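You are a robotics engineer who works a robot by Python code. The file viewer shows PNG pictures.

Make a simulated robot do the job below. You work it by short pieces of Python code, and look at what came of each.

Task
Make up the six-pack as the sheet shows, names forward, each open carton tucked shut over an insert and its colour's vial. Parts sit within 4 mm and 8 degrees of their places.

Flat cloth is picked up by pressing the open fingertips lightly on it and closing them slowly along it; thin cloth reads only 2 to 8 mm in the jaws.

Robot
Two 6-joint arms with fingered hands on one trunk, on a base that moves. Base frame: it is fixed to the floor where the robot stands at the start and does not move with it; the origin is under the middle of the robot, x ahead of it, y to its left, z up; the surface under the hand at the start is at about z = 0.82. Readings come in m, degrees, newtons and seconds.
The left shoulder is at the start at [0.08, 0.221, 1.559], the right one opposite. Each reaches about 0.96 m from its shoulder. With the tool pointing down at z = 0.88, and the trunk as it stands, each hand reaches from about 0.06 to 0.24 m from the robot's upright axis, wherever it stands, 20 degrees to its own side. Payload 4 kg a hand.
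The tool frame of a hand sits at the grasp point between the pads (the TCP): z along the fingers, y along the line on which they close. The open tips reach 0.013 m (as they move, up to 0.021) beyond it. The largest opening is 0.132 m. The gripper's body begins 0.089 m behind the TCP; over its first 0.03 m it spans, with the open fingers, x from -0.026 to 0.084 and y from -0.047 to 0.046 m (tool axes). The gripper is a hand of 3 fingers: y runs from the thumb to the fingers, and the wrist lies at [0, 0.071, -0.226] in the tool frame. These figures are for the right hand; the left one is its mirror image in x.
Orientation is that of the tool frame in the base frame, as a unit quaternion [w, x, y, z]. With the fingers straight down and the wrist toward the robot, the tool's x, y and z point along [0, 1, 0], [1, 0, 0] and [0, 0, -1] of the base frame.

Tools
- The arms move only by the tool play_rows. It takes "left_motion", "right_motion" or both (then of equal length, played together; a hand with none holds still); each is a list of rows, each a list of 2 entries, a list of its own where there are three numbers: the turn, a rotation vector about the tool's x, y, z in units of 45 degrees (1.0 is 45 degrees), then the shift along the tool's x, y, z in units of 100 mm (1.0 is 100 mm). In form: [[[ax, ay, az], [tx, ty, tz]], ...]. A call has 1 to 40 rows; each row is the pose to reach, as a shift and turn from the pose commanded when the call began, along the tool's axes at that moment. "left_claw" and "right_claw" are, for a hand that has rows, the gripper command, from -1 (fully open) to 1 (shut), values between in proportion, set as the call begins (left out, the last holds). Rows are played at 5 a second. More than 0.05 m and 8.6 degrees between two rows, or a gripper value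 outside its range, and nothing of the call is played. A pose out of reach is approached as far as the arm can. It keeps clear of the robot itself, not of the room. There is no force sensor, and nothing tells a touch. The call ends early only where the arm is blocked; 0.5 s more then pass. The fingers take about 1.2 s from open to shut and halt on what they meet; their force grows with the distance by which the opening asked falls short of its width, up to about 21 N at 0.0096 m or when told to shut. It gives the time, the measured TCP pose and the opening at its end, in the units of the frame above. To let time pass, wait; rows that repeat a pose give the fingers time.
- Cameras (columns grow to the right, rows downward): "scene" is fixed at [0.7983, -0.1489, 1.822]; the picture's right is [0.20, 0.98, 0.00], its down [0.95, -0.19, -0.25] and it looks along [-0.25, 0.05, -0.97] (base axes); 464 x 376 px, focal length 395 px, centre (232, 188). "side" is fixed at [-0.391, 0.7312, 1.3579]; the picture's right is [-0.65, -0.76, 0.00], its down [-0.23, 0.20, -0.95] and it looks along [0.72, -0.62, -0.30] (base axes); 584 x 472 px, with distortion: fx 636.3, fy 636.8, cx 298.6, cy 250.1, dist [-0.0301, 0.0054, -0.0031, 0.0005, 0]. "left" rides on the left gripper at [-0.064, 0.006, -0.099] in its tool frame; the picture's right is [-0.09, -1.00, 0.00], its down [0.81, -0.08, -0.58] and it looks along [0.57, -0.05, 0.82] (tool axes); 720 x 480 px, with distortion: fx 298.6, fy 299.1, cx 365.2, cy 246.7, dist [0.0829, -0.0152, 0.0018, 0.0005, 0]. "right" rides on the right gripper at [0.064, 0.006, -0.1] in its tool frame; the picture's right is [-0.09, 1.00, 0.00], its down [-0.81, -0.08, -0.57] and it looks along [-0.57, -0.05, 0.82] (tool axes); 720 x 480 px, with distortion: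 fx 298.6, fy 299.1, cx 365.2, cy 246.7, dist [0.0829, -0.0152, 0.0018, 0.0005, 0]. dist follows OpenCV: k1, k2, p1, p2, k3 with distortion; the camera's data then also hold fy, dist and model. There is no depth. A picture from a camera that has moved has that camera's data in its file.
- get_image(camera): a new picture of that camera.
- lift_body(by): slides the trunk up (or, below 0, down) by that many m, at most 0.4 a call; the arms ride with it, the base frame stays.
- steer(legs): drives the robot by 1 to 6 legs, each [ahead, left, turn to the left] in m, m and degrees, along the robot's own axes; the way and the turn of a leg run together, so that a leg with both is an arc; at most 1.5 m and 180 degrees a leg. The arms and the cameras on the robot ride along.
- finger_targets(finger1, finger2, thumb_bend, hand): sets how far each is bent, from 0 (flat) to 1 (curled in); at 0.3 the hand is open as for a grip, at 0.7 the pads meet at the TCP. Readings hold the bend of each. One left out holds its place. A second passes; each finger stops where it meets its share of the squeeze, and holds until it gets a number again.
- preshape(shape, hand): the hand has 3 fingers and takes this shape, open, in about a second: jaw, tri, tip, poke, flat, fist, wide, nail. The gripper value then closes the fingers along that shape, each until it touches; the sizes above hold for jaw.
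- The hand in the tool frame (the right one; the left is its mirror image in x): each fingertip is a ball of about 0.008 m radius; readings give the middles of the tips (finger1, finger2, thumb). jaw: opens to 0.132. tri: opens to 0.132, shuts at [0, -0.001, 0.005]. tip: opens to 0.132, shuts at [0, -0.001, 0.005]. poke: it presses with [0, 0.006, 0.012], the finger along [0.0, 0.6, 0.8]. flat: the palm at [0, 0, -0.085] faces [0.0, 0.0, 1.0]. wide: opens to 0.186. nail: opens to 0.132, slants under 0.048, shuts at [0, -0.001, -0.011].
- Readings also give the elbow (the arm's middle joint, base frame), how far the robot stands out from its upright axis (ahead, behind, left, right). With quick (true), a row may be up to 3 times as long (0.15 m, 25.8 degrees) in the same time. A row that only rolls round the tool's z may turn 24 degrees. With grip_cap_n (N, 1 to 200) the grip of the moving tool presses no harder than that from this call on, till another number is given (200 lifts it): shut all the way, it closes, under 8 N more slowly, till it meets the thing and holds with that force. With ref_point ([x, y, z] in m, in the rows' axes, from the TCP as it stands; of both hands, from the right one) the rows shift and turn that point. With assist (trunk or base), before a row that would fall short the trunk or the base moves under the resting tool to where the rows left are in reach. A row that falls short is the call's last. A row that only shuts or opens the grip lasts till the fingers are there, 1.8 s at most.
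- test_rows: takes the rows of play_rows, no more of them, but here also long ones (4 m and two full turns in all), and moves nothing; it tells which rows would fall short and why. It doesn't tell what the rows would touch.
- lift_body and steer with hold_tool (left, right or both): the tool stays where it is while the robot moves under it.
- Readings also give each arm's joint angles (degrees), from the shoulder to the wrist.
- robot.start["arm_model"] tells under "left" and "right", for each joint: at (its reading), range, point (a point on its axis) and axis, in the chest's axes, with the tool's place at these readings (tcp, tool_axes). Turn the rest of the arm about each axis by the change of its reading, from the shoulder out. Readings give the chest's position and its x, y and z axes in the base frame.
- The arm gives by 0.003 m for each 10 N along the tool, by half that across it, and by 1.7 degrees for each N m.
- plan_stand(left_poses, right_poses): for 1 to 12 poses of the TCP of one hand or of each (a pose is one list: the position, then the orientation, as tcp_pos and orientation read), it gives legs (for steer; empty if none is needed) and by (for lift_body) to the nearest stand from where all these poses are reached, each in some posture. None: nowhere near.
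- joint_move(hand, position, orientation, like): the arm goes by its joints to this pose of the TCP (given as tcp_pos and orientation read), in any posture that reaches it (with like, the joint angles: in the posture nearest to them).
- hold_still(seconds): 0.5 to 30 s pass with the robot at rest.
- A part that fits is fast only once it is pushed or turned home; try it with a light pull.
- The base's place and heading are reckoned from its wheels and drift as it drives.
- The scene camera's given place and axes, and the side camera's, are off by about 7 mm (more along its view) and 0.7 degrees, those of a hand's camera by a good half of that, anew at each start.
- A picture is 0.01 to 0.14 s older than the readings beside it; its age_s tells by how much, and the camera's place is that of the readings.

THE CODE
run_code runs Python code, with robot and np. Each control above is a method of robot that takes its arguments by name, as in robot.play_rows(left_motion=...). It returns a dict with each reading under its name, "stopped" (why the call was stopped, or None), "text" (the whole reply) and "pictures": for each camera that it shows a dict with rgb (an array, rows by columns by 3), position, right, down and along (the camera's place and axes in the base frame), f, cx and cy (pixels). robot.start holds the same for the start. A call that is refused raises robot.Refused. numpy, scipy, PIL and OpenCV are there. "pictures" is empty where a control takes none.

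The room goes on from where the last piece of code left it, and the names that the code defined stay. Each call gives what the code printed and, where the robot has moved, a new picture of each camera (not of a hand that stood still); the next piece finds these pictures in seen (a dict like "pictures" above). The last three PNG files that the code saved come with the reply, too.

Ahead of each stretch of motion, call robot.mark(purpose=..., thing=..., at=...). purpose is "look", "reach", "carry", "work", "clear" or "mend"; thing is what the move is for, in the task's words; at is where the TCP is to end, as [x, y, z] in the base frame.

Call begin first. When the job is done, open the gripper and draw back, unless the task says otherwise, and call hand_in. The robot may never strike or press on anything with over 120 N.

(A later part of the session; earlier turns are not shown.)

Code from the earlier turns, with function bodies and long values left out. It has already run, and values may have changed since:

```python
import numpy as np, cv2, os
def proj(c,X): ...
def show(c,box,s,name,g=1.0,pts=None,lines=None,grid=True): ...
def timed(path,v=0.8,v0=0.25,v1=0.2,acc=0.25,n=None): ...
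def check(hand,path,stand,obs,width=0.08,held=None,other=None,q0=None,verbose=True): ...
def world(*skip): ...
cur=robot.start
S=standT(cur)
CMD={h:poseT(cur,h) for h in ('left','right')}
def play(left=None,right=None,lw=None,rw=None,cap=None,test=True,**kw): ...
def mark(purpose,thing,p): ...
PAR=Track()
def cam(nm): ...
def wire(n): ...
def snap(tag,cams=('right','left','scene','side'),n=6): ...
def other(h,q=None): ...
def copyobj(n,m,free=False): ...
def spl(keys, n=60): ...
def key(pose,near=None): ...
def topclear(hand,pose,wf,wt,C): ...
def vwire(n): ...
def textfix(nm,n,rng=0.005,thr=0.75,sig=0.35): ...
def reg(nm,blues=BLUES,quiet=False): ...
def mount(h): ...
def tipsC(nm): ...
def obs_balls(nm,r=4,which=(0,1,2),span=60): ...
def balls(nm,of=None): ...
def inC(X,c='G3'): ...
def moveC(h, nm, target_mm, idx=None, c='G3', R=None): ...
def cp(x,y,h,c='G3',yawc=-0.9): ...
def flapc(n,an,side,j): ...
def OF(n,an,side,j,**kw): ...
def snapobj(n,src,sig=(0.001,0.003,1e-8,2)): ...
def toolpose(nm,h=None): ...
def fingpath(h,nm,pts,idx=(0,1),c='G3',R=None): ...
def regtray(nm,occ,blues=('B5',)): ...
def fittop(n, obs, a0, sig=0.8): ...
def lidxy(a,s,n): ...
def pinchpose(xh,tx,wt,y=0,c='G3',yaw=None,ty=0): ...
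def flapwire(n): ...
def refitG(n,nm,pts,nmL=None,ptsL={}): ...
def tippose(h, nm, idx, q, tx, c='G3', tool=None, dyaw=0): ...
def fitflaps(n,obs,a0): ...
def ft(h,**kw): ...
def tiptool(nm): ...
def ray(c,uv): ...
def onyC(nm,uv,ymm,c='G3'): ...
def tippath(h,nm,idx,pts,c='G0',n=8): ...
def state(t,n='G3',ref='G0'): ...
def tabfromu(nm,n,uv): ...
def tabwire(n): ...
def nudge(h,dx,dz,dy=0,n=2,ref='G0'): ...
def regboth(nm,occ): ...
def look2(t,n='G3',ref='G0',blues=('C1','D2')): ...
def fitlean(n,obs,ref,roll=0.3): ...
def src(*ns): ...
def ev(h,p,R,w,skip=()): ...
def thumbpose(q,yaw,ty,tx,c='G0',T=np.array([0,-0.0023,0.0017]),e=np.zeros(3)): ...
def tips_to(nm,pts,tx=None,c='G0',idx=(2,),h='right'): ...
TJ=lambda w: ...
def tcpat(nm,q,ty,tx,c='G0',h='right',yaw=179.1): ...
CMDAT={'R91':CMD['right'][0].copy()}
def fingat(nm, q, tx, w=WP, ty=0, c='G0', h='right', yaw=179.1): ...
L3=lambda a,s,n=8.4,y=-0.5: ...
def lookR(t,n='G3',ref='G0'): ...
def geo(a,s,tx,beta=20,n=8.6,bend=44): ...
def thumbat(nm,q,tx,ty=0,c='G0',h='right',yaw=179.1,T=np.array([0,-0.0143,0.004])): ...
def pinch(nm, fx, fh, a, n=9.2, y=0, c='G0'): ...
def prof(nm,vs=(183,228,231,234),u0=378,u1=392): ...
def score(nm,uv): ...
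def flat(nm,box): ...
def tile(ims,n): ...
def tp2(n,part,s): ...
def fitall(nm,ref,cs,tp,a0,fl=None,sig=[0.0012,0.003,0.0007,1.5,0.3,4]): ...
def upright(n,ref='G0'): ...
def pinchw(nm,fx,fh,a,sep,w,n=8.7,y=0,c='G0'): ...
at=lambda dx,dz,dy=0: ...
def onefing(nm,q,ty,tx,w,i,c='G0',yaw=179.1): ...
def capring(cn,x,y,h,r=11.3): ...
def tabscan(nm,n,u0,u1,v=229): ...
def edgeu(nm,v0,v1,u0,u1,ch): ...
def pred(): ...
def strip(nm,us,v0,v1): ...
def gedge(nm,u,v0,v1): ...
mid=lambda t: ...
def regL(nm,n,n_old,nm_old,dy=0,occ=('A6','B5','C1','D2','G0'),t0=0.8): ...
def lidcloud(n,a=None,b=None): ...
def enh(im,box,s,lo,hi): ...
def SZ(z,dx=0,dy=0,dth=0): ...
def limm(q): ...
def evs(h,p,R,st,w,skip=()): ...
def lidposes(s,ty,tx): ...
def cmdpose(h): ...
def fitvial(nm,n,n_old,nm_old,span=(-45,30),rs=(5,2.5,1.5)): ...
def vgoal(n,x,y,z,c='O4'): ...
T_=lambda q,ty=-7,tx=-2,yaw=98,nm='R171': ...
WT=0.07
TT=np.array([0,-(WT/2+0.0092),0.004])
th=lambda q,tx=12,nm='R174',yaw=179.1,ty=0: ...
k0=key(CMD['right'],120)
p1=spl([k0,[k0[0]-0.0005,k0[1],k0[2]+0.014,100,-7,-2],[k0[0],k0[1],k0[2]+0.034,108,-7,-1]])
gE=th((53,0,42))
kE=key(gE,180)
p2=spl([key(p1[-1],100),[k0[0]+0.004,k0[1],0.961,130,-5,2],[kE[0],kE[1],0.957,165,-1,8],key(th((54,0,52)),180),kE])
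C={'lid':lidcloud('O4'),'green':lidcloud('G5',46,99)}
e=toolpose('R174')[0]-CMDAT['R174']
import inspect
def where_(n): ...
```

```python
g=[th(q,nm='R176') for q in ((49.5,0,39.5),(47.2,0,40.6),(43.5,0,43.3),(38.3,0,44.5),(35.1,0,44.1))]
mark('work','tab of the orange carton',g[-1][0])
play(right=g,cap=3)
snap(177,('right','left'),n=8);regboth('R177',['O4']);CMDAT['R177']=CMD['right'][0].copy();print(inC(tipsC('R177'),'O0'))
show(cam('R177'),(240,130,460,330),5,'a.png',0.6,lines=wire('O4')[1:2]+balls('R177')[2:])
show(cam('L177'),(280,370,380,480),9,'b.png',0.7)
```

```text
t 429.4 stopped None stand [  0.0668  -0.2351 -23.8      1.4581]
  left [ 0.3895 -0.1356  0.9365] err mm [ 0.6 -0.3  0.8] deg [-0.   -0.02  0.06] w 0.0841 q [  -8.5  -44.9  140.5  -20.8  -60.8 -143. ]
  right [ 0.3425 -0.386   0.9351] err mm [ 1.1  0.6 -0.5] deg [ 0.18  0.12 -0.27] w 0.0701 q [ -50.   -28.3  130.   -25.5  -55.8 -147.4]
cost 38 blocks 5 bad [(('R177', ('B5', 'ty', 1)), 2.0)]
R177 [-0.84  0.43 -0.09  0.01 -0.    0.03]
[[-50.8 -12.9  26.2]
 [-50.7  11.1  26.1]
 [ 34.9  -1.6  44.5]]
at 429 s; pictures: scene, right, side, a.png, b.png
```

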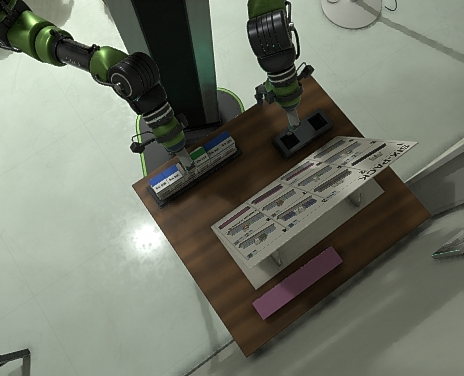

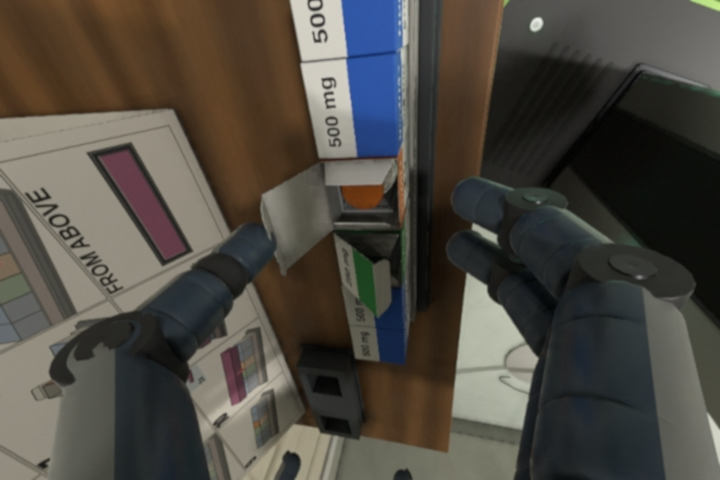

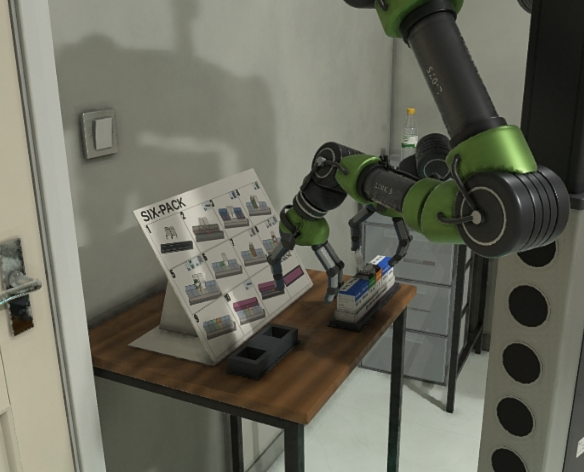

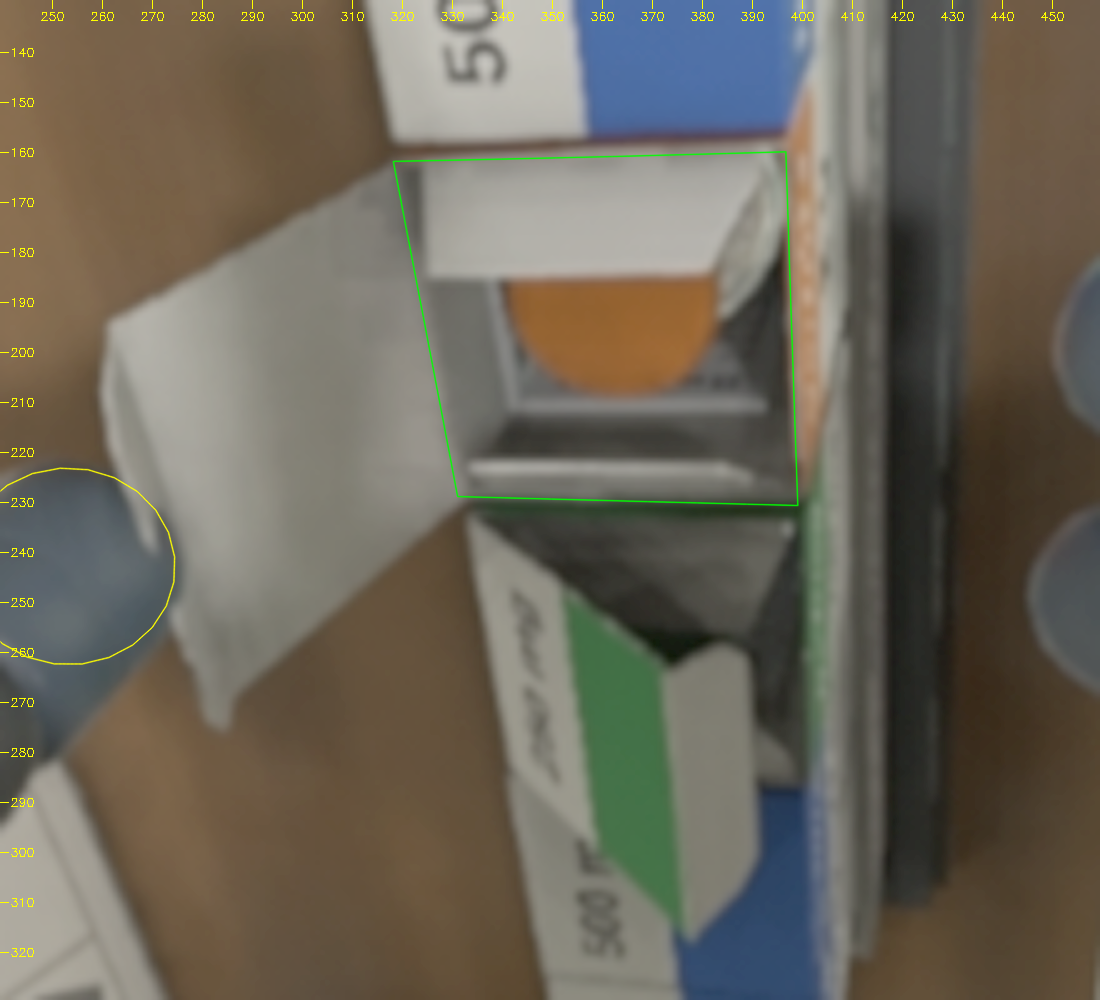

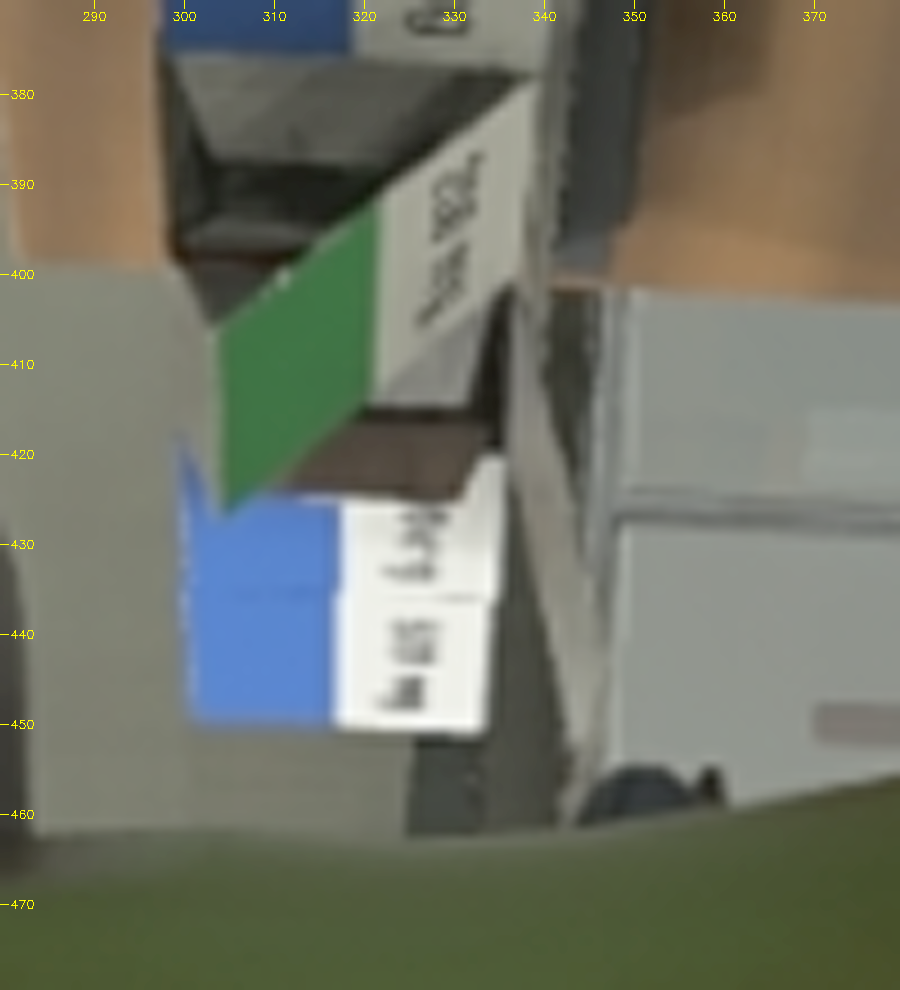

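```python
cs={(1,-1,1):(318.3,161.8),(-1,-1,1):(396.8,160),(-1,1,1):(399,230.5)}
fitall('R177','O0',cs,{('c',-1):(261.5,194),('c',1):(285.3,270),('k',-1):(260,203),('k',1):(284.5,275.5),('t',1):(281.5,274.5)},[107,45])
show(cam('R177'),(240,170,330,290),9,'a.png',0.6,lines=tabwire('fR177'))
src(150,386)
```

```text
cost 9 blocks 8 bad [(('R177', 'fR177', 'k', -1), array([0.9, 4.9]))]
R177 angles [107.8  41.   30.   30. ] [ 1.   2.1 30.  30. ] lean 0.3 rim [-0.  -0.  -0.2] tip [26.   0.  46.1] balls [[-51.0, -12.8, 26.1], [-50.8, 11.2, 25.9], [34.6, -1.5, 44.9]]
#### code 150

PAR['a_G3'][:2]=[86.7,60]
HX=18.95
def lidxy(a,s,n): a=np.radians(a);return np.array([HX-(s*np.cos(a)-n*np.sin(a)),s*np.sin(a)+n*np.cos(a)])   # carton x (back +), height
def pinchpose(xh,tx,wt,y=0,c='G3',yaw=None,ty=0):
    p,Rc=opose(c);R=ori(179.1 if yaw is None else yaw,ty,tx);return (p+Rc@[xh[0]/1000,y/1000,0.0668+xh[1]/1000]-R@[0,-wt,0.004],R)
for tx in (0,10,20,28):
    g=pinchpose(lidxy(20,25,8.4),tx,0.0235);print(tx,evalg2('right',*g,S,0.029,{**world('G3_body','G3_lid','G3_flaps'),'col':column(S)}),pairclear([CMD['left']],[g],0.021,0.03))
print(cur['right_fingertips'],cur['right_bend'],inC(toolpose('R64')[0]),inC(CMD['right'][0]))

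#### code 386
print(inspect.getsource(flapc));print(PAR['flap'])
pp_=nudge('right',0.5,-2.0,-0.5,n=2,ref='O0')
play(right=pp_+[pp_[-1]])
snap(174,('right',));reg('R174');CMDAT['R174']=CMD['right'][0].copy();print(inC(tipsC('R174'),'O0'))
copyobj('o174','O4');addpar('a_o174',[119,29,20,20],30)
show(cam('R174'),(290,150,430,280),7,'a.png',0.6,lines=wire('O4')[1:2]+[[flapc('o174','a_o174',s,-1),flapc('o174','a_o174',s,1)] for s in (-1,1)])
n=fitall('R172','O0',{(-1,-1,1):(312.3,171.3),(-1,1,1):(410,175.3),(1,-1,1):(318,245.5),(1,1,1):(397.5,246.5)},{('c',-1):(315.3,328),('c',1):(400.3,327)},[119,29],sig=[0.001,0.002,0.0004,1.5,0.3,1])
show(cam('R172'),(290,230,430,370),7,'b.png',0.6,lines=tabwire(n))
at 429 s; pictures: a.png
```

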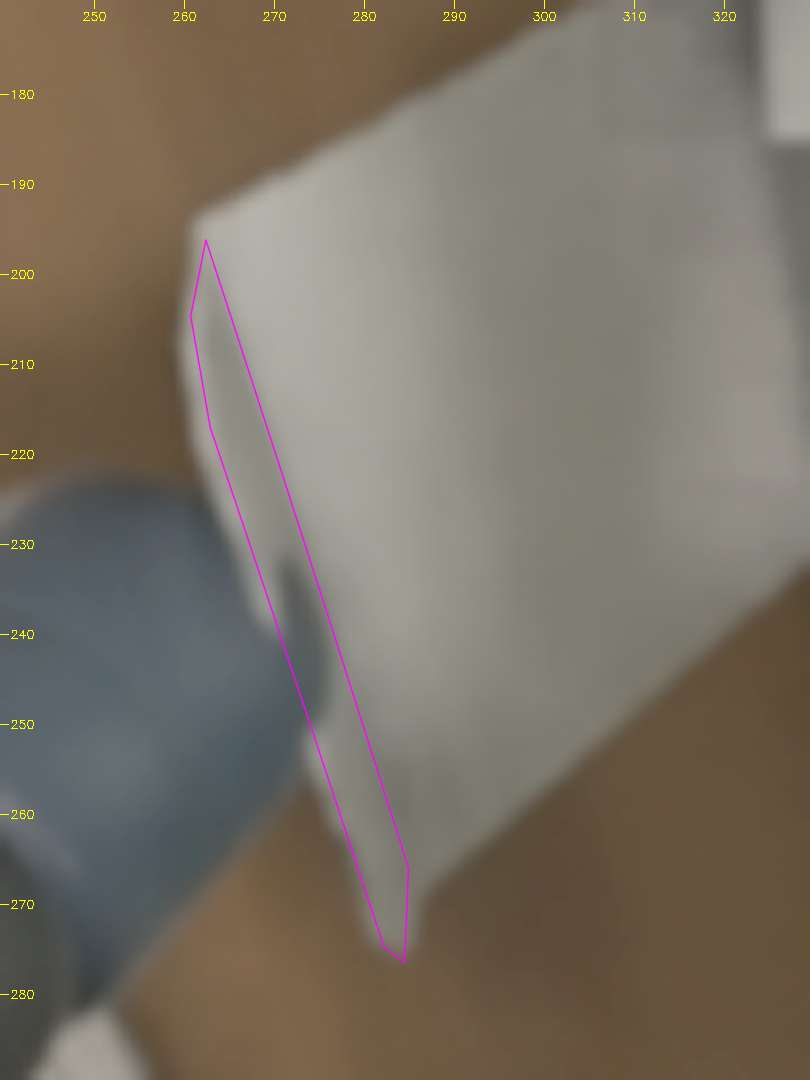

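```python
g=[th(q,nm='R177') for q in ((37.5,0,47.5),(37.5,0,52),(34.5,0,55.3))]
mark('work','tab of the orange carton',g[-1][0])
play(right=g,cap=3)
snap(178,('right','left'),n=8);regboth('R178',['O4']);CMDAT['R178']=CMD['right'][0].copy();print(inC(tipsC('R178'),'O0'))
show(cam('R178'),(240,160,410,290),6.5,'a.png',0.6,lines=wire('O4')[1:2]+balls('R178')[2:])
show(cam('L178'),(280,370,380,480),9,'b.png',0.7)
```

```text
t 430.6 stopped None stand [  0.0668  -0.2351 -23.8      1.4581]
  left [ 0.3895 -0.1356  0.9366] err mm [ 0.6 -0.3  0.9] deg [-0.   -0.02  0.06] w 0.0841 q [  -8.5  -44.9  140.5  -20.8  -60.8 -143. ]
  right [ 0.3408 -0.3849  0.9452] err mm [-0.2  0.6 -0.7] deg [ 0.18  0.12 -0.27] w 0.0701 q [ -50.2  -28.3  131.7  -25.2  -57.4 -148.1]
cost 43 blocks 5 bad [(('R178', ('B5', 'ty', 1)), 2.6)]
R178 [-0.93  0.59  1.03  0.04  0.02  0.06]
[[-52.5 -13.1  36.6]
 [-52.4  10.9  36.6]
 [ 33.2  -1.8  55.1]]
at 431 s; pictures: scene, right, side, a.png, b.png
```

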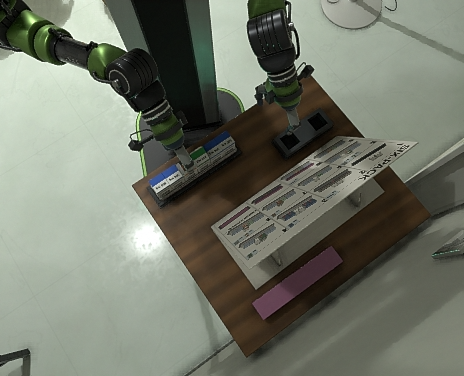

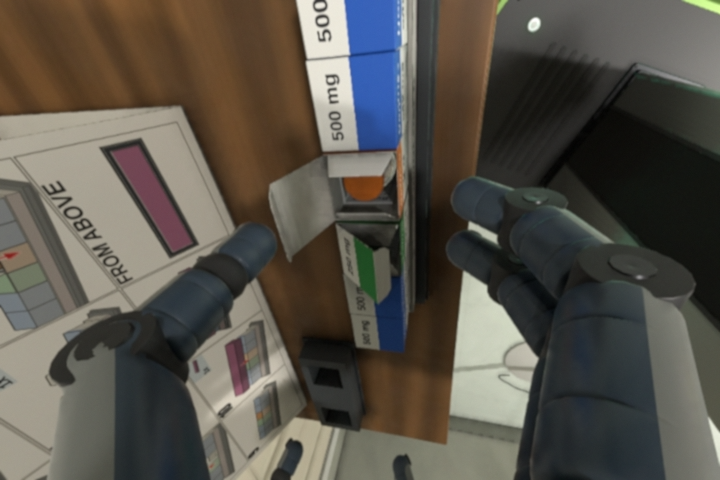

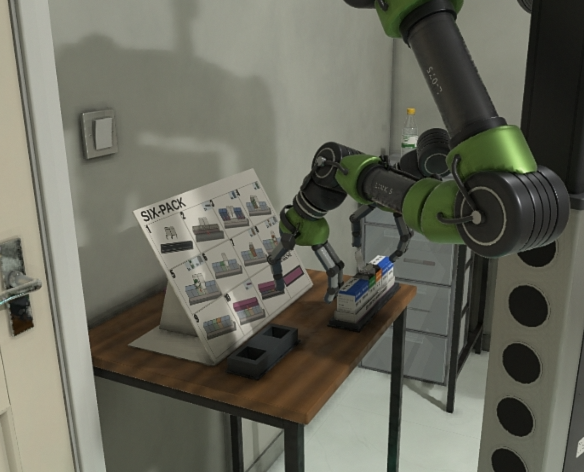

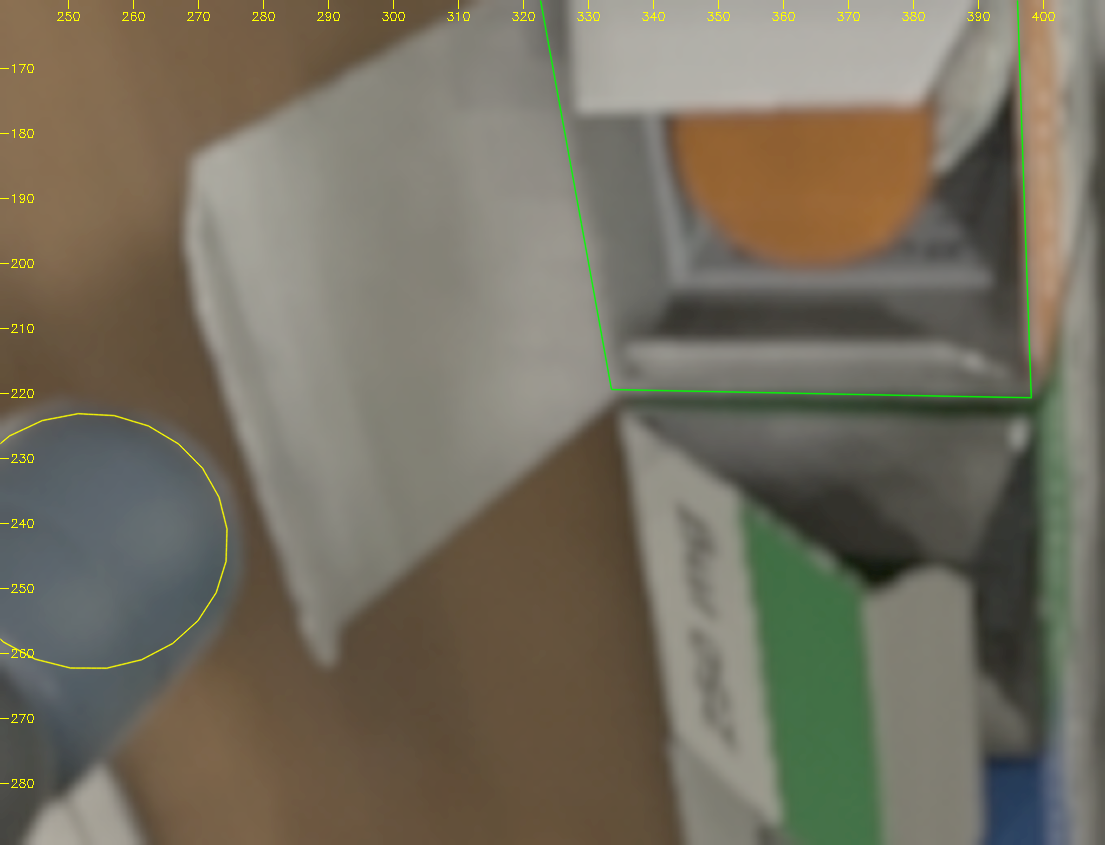

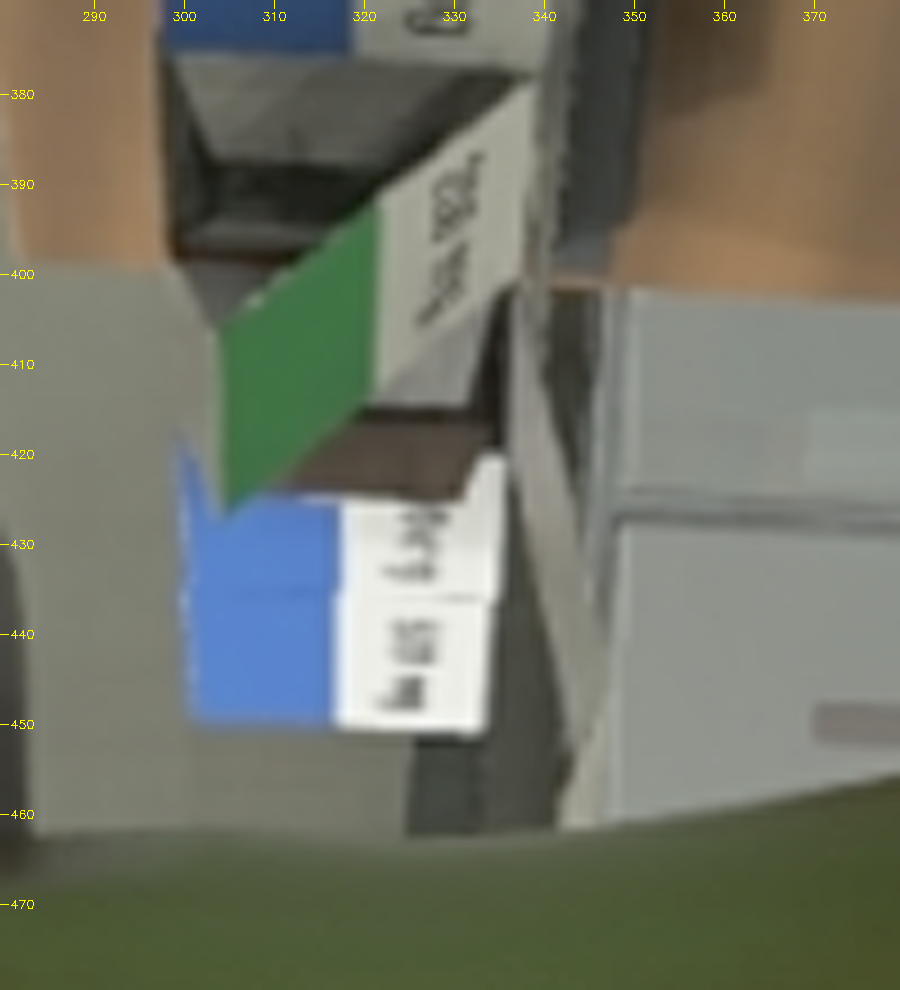

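```python
g=[th((x,0.8,h),nm='R178') for x,h in ((29.5,55.3),(28,53.4),(25.4,51.3),(23.7,49.1),(22.7,46.6))]
play(right=g,cap=3)
snap(179,('right','left'),n=8);regboth('R179',['O4']);CMDAT['R179']=CMD['right'][0].copy();print(inC(tipsC('R179'),'O0'))
show(cam('R179'),(220,150,390,300),6.5,'a.png',0.6,lines=wire('O4')[1:2]+balls('R179')[2:])
show(cam('L179'),(280,370,380,480),9,'b.png',0.7)
```

```text
t 431.9 stopped None stand [  0.0668  -0.2351 -23.8      1.4581]
  left [ 0.3895 -0.1356  0.9365] err mm [ 0.6 -0.3  0.8] deg [-0.   -0.02  0.06] w 0.0841 q [  -8.5  -44.9  140.5  -20.8  -60.8 -143. ]
  right [ 0.3309 -0.3828  0.9379] err mm [0.2 0.2 1. ] deg [ 0.18  0.12 -0.27] w 0.0701 q [ -52.2  -29.7  131.1  -27.4  -56.5 -144.9]
cost 44 blocks 5 bad []
R179 [-1.89  0.04  0.38  0.02  0.02  0.13]
[[-62.2 -10.2  28.7]
 [-62.   13.8  28.6]
 [ 23.5   1.1  47.1]]
at 432 s; pictures: scene, right, side, a.png, b.png
```

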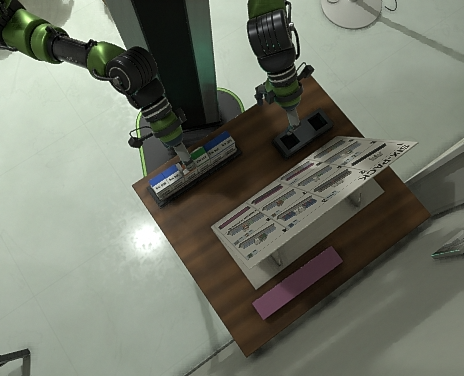

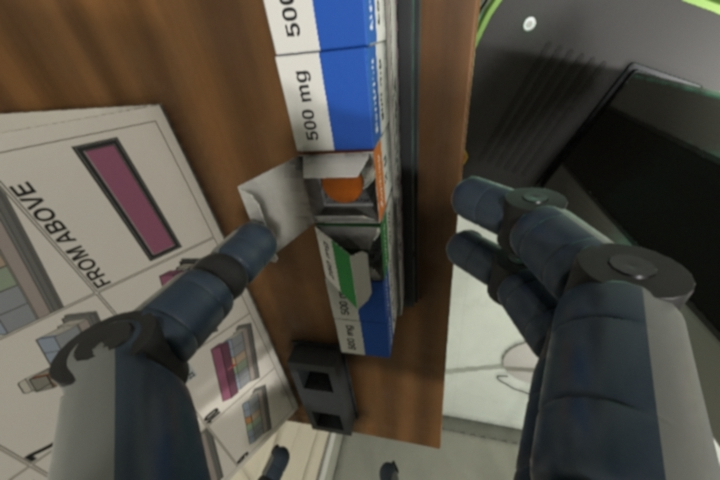

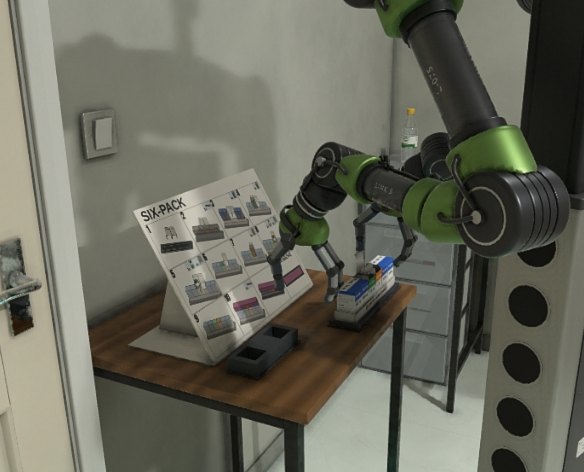

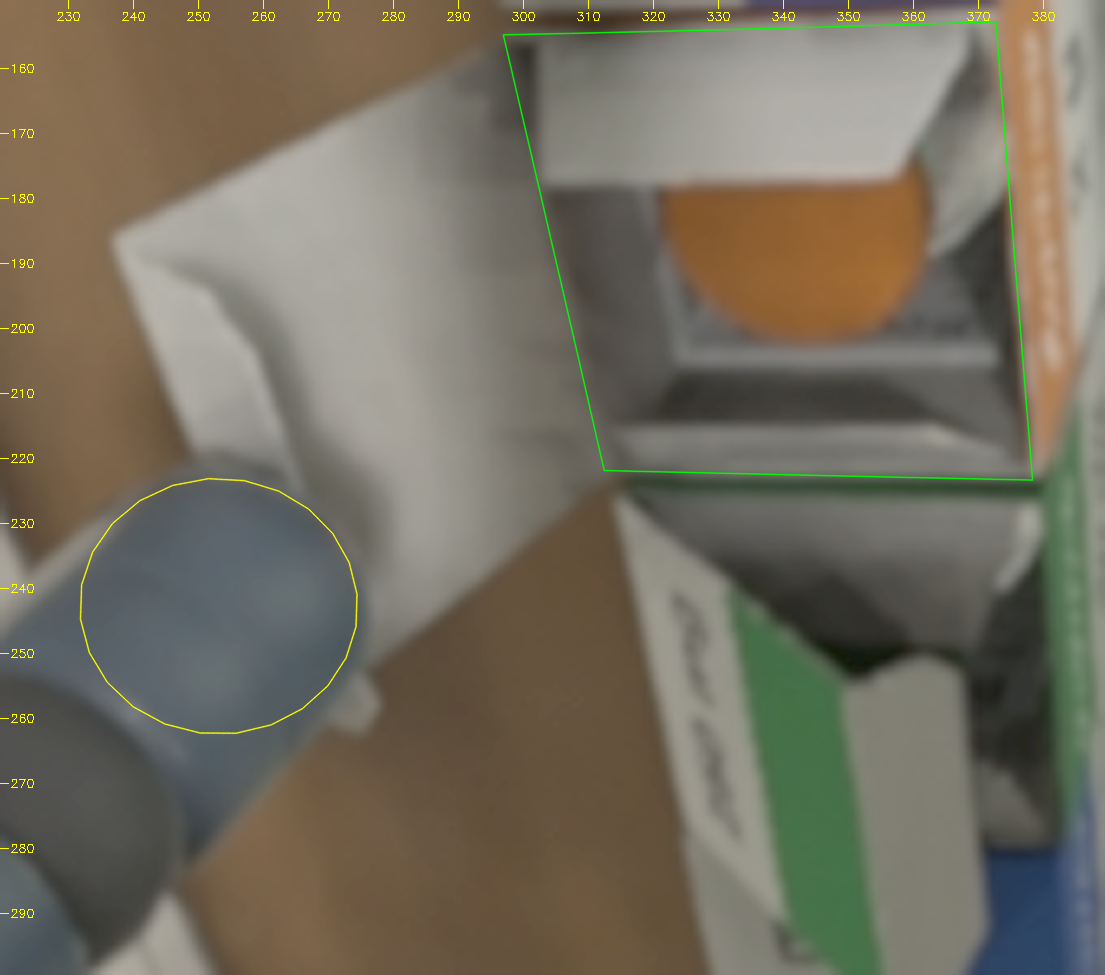

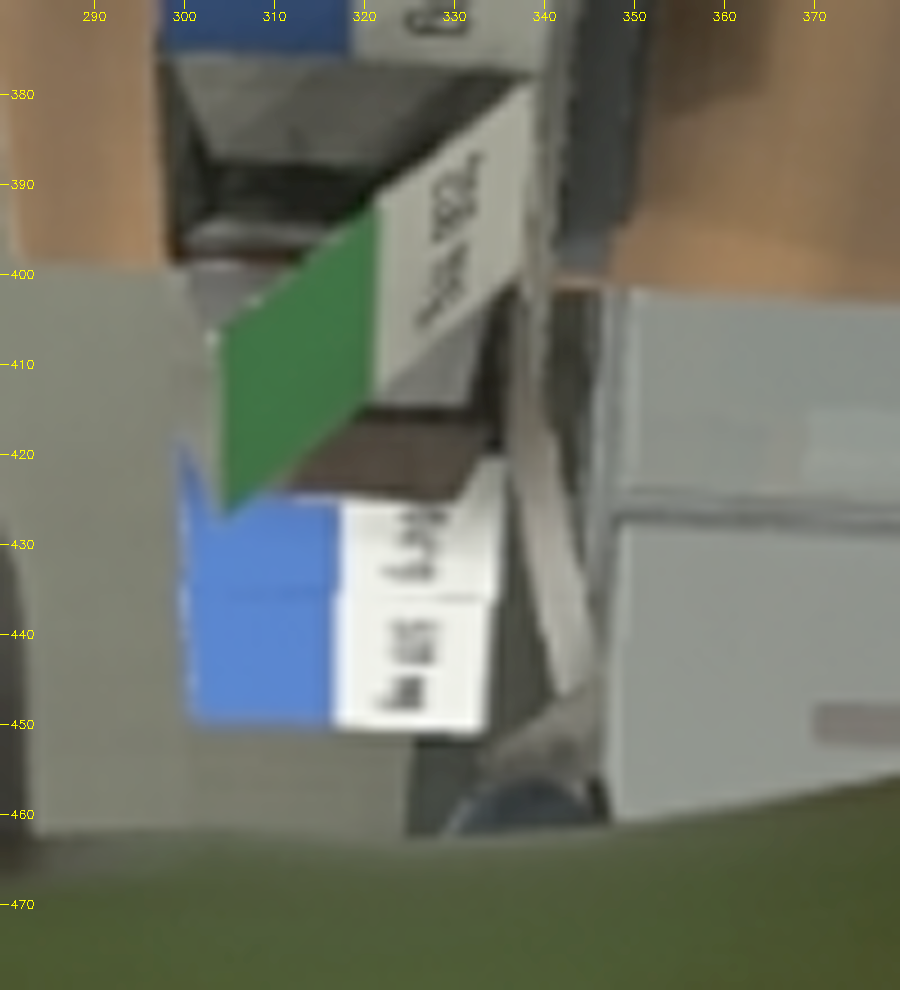

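```python
cs={(1,-1,1):(297,155),(-1,-1,1):(372.8,153),(-1,1,1):(378.3,223.3)}
fitall('R179','O0',cs,{('c',-1):(237.3,186.3),('k',-1):(251.5,193.8),('t',-1):(259.3,205.3),('t',1):(277.5,258),('k',1):(274.5,262)},[107,90])
show(cam('R179'),(225,170,315,290),9,'a.png',0.6,lines=tabwire('fR179'))
PAR['a_O4'][:2]=PAR['a_fR179'][:2]
show(cam('L179'),(320,420,370,470),18,'b.png',0.6,lines=tabwire('fR179'))
for b in (85,90,95,100,105):
    PAR['a_O4'][1]=b;print(b,[proj(cam('R179'),tp2('O4',p,s)).round(1) for p,s in (('c',-1),('k',-1),('t',-1),('t',1))])
```

```text
cost 4 blocks 8 bad []
R179 angles [107.5  82.8  30.   30. ] [ 1.   2.3 30.  30. ] lean -0.2 rim [ 0.   0.2 -0.1] tip [20.   0.  40.5] balls [[-62.1, -10.5, 29.1], [-62.0, 13.5, 29.0], [23.6, 0.8, 47.2]]
85 [array([[236.8, 185.5]]), array([[251.6, 192.7]]), array([[259.2, 202.1]]), array([[277.7, 257.4]])]
90 [array([[236.8, 185.5]]), array([[253., 192.]]), array([[261.1, 201.1]]), array([[279.3, 256.2]])]
95 [array([[236.8, 185.5]]), array([[254.4, 191.2]]), array([[262.9, 200. ]]), array([[280.7, 254.9]])]
100 [array([[236.8, 185.5]]), array([[255.5, 190.4]]), array([[264.4, 198.9]]), array([[281.9, 253.7]])]
105 [array([[236.8, 185.5]]), array([[256.6, 189.7]]), array([[265.7, 197.9]]), array([[283. , 252.4]])]
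at 432 s; pictures: a.png, b.png
```

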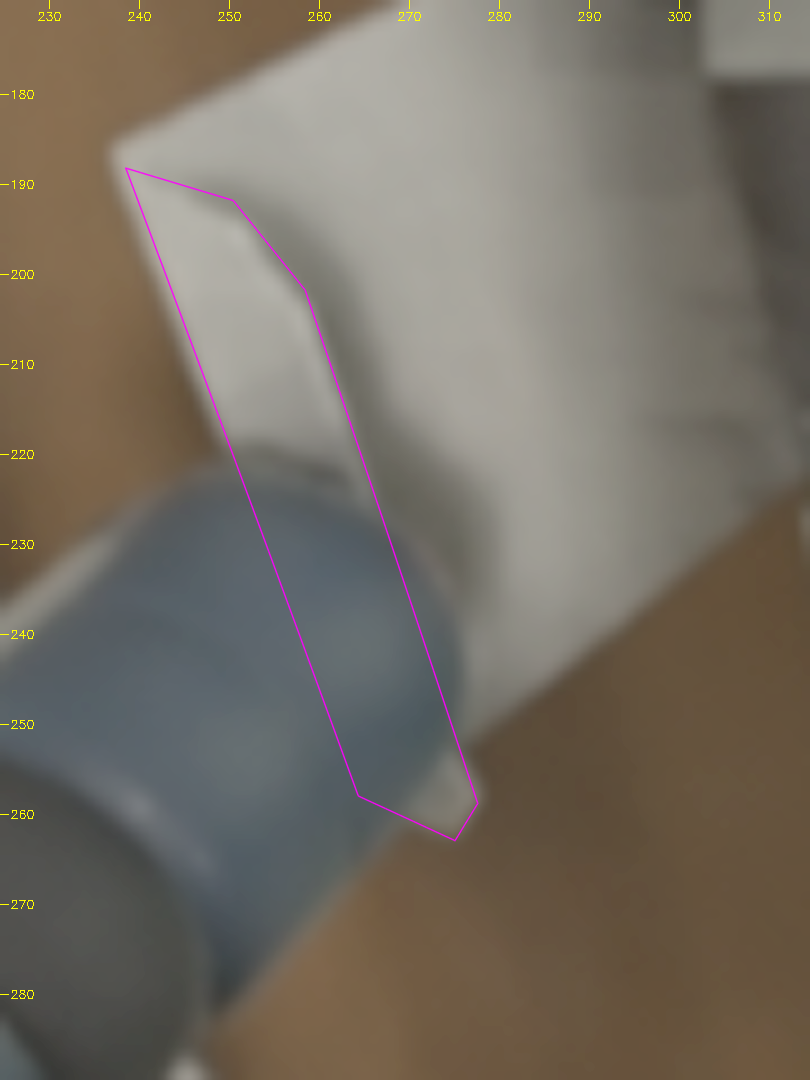

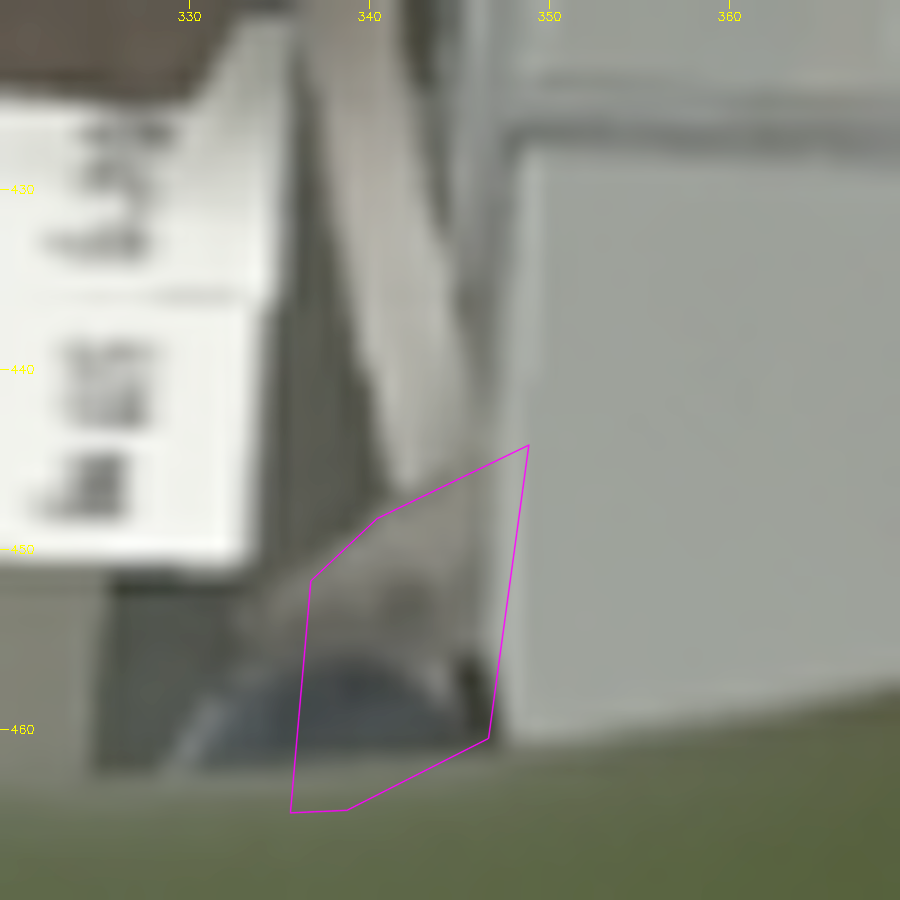

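```python
g=[th((x,0.8,h),nm='R179') for x,h in ((23.1,45.6),(22.7,44.0))]
play(right=g,cap=3)
snap(180,('right','left'),n=8);regboth('R180',['O4']);CMDAT['R180']=CMD['right'][0].copy();print(inC(tipsC('R180'),'O0'))
show(cam('R180'),(220,150,390,300),6.5,'a.png',0.6,lines=wire('O4')[1:2]+balls('R180')[2:])
show(cam('R180'),(225,170,315,290),9,'c.png',0.6)
show(cam('L180'),(320,420,370,470),18,'b.png',0.7)
```

```text
t 432.8 stopped None stand [  0.0668  -0.2351 -23.8      1.4582]
  left [ 0.3895 -0.1356  0.9365] err mm [ 0.6 -0.3  0.8] deg [-0.   -0.02  0.06] w 0.0841 q [  -8.5  -44.9  140.5  -20.8  -60.7 -143. ]
  right [ 0.3304 -0.3822  0.9336] err mm [0.5 1.5 0.2] deg [ 0.15 -0.04 -0.27] w 0.0712 q [ -52.6  -30.   130.6  -28.   -55.9 -144. ]
cost 39 blocks 5 bad []
R180 [-1.13  0.75  0.67  0.05 -0.    0.12]
[[-62.7  -9.7  24.5]
 [-62.6  14.3  24.4]
 [ 23.6   1.6  43.3]]
at 433 s; pictures: scene, right, side, a.png, c.png, b.png
```

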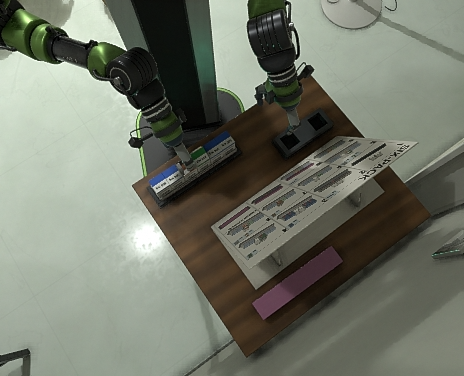

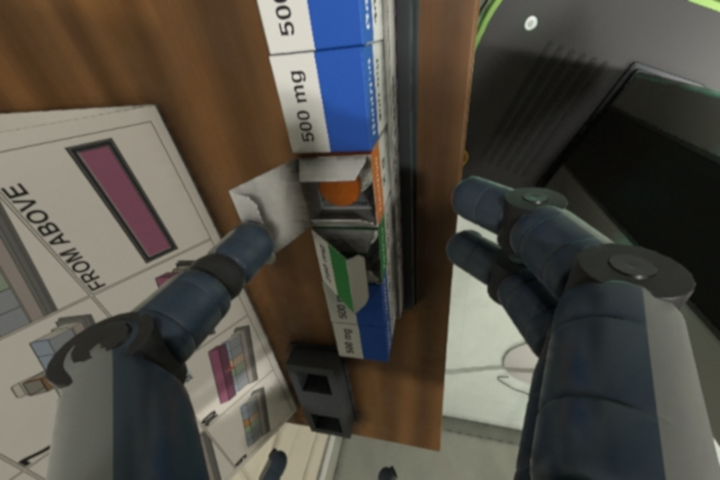

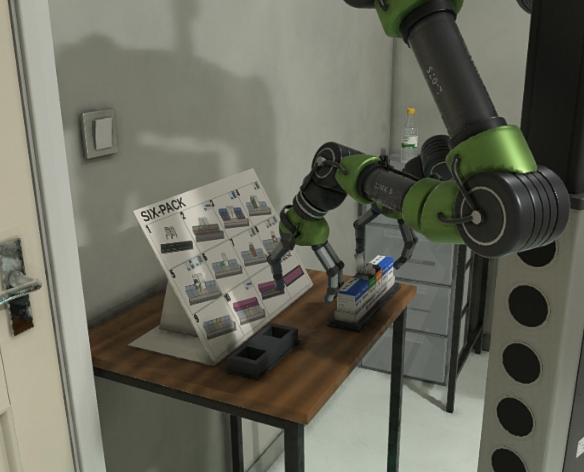

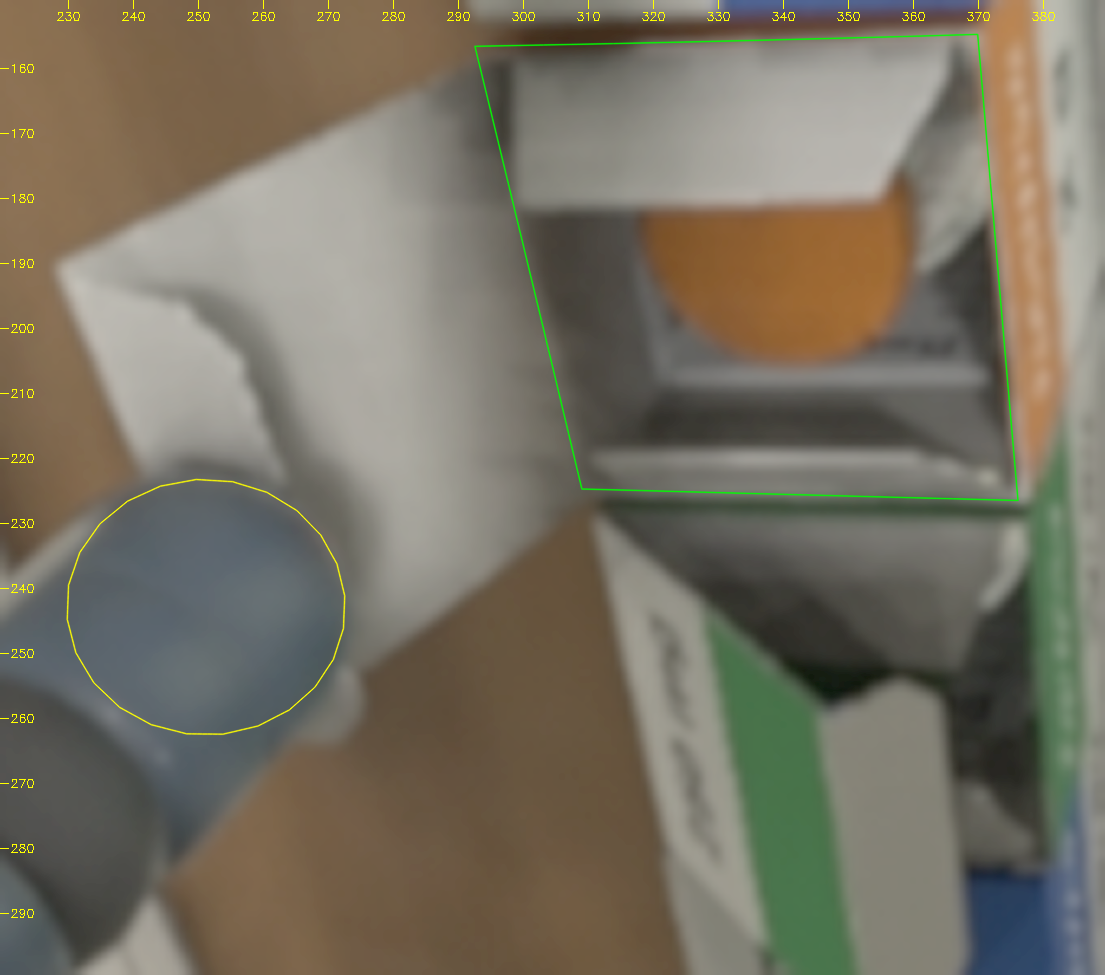

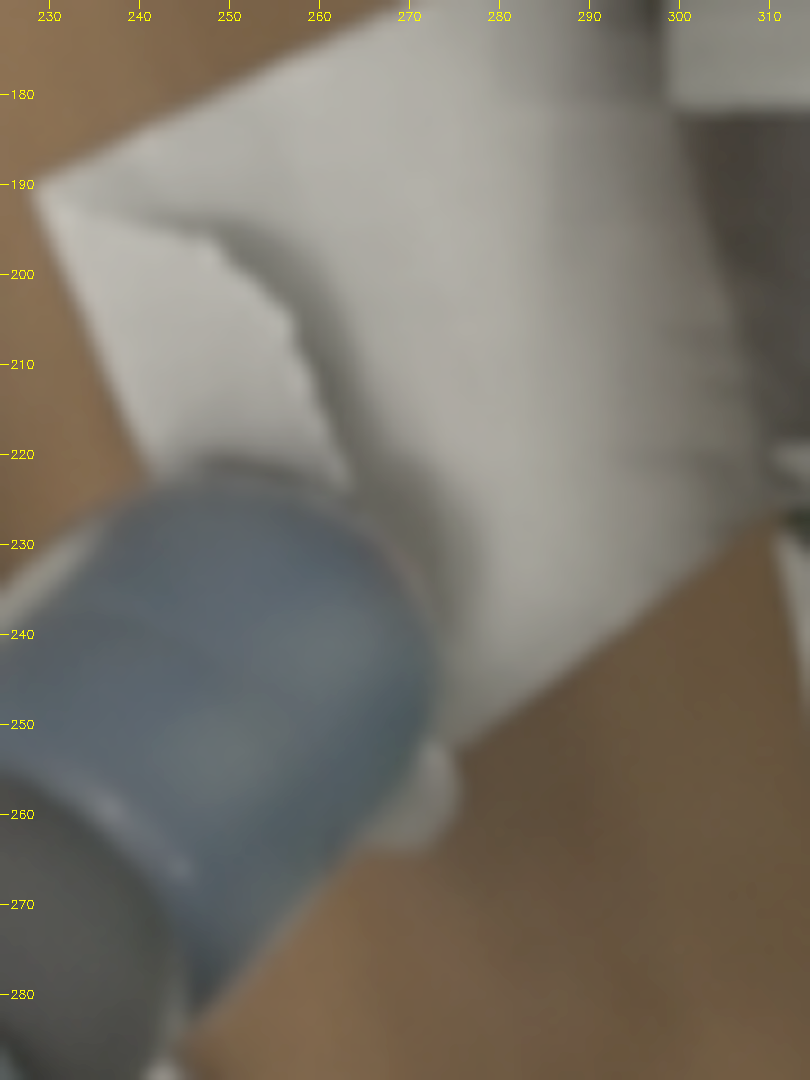

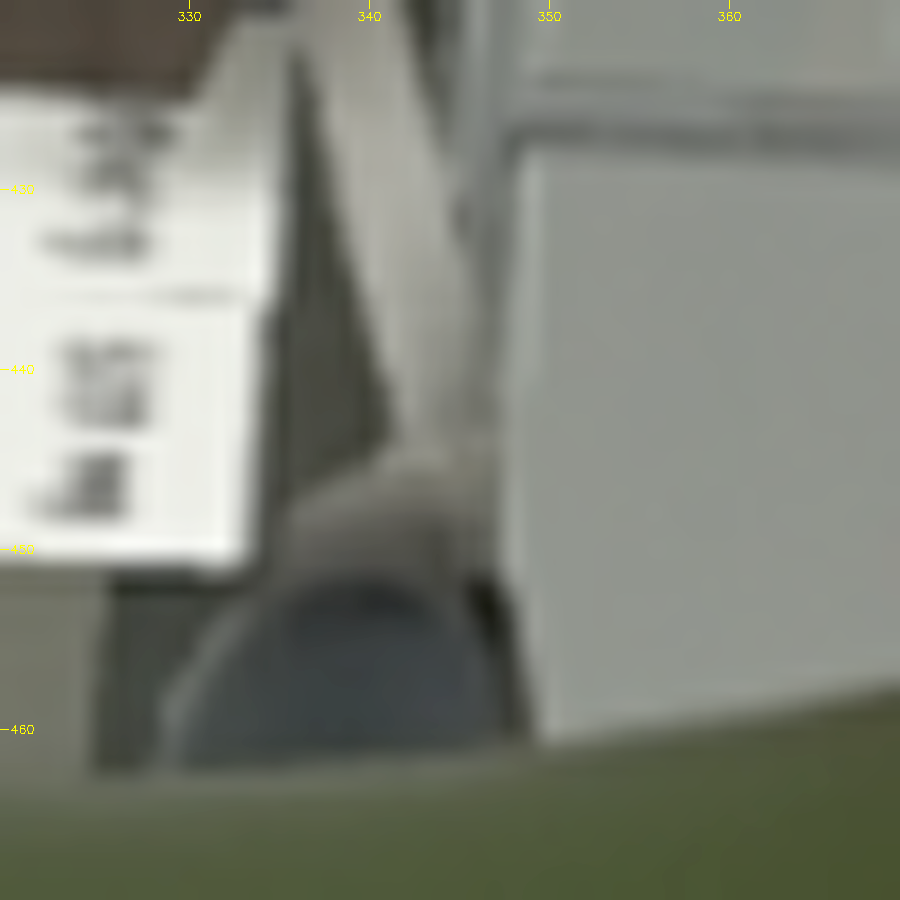

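```python
cs={(1,-1,1):(292.7,157),(-1,-1,1):(370,155),(-1,1,1):(376,226.3)}
fitall('R180','O0',cs,{('c',-1):(228.3,190.7),('k',-1):(248.3,195.5),('t',-1):(256.7,205),('t',1):(275.3,257.5),('k',1):(272,263)},[108,102])
show(cam('R180'),(220,170,310,290),9,'a.png',0.6,lines=tabwire('fR180'))
print(cur['right_bend'],cur['right_fingertips'])
PAR['a_O4'][:2]=PAR['a_fR180'][:2]
for b in (90,95,100,105,110):
    PAR['a_O4'][1]=b;print(b,[proj(cam('R180'),tp2('O4',p,s)).round(1) for p,s in (('c',-1),('k',-1),('t',-1),('t',1))])
```

```text
cost 7 blocks 8 bad []
R180 angles [109.3 101.8  30.   30. ] [ 1.   2.5 30.  30. ] lean -0.3 rim [ 0.1  0.4 -0.3] tip [20.2 -0.  36.9] balls [[-62.7, -10.1, 25.1], [-62.5, 13.9, 25.2], [23.8, 0.8, 43.5]]
[0.49, 0.49, 0.48] [[0.0127, 0.0433, 0.0062], [-0.0118, 0.0434, 0.0049], [-0.0002, -0.045, 0.004]]
90 [array([[227.5, 188.2]]), array([[243.3, 195.2]]), array([[251.5, 204.6]]), array([[271.3, 260.5]])]
95 [array([[227.5, 188.2]]), array([[244.8, 194.4]]), array([[253.4, 203.5]]), array([[272.9, 259.2]])]
100 [array([[227.5, 188.2]]), array([[246.1, 193.6]]), array([[255.1, 202.4]]), array([[274.3, 257.9]])]
105 [array([[227.5, 188.2]]), array([[247.3, 192.8]]), array([[256.6, 201.2]]), array([[275.5, 256.6]])]
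110 [array([[227.5, 188.2]]), array([[248.3, 192. ]]), array([[257.9, 200.1]]), array([[276.5, 255.3]])]
at 433 s; pictures: a.png
```

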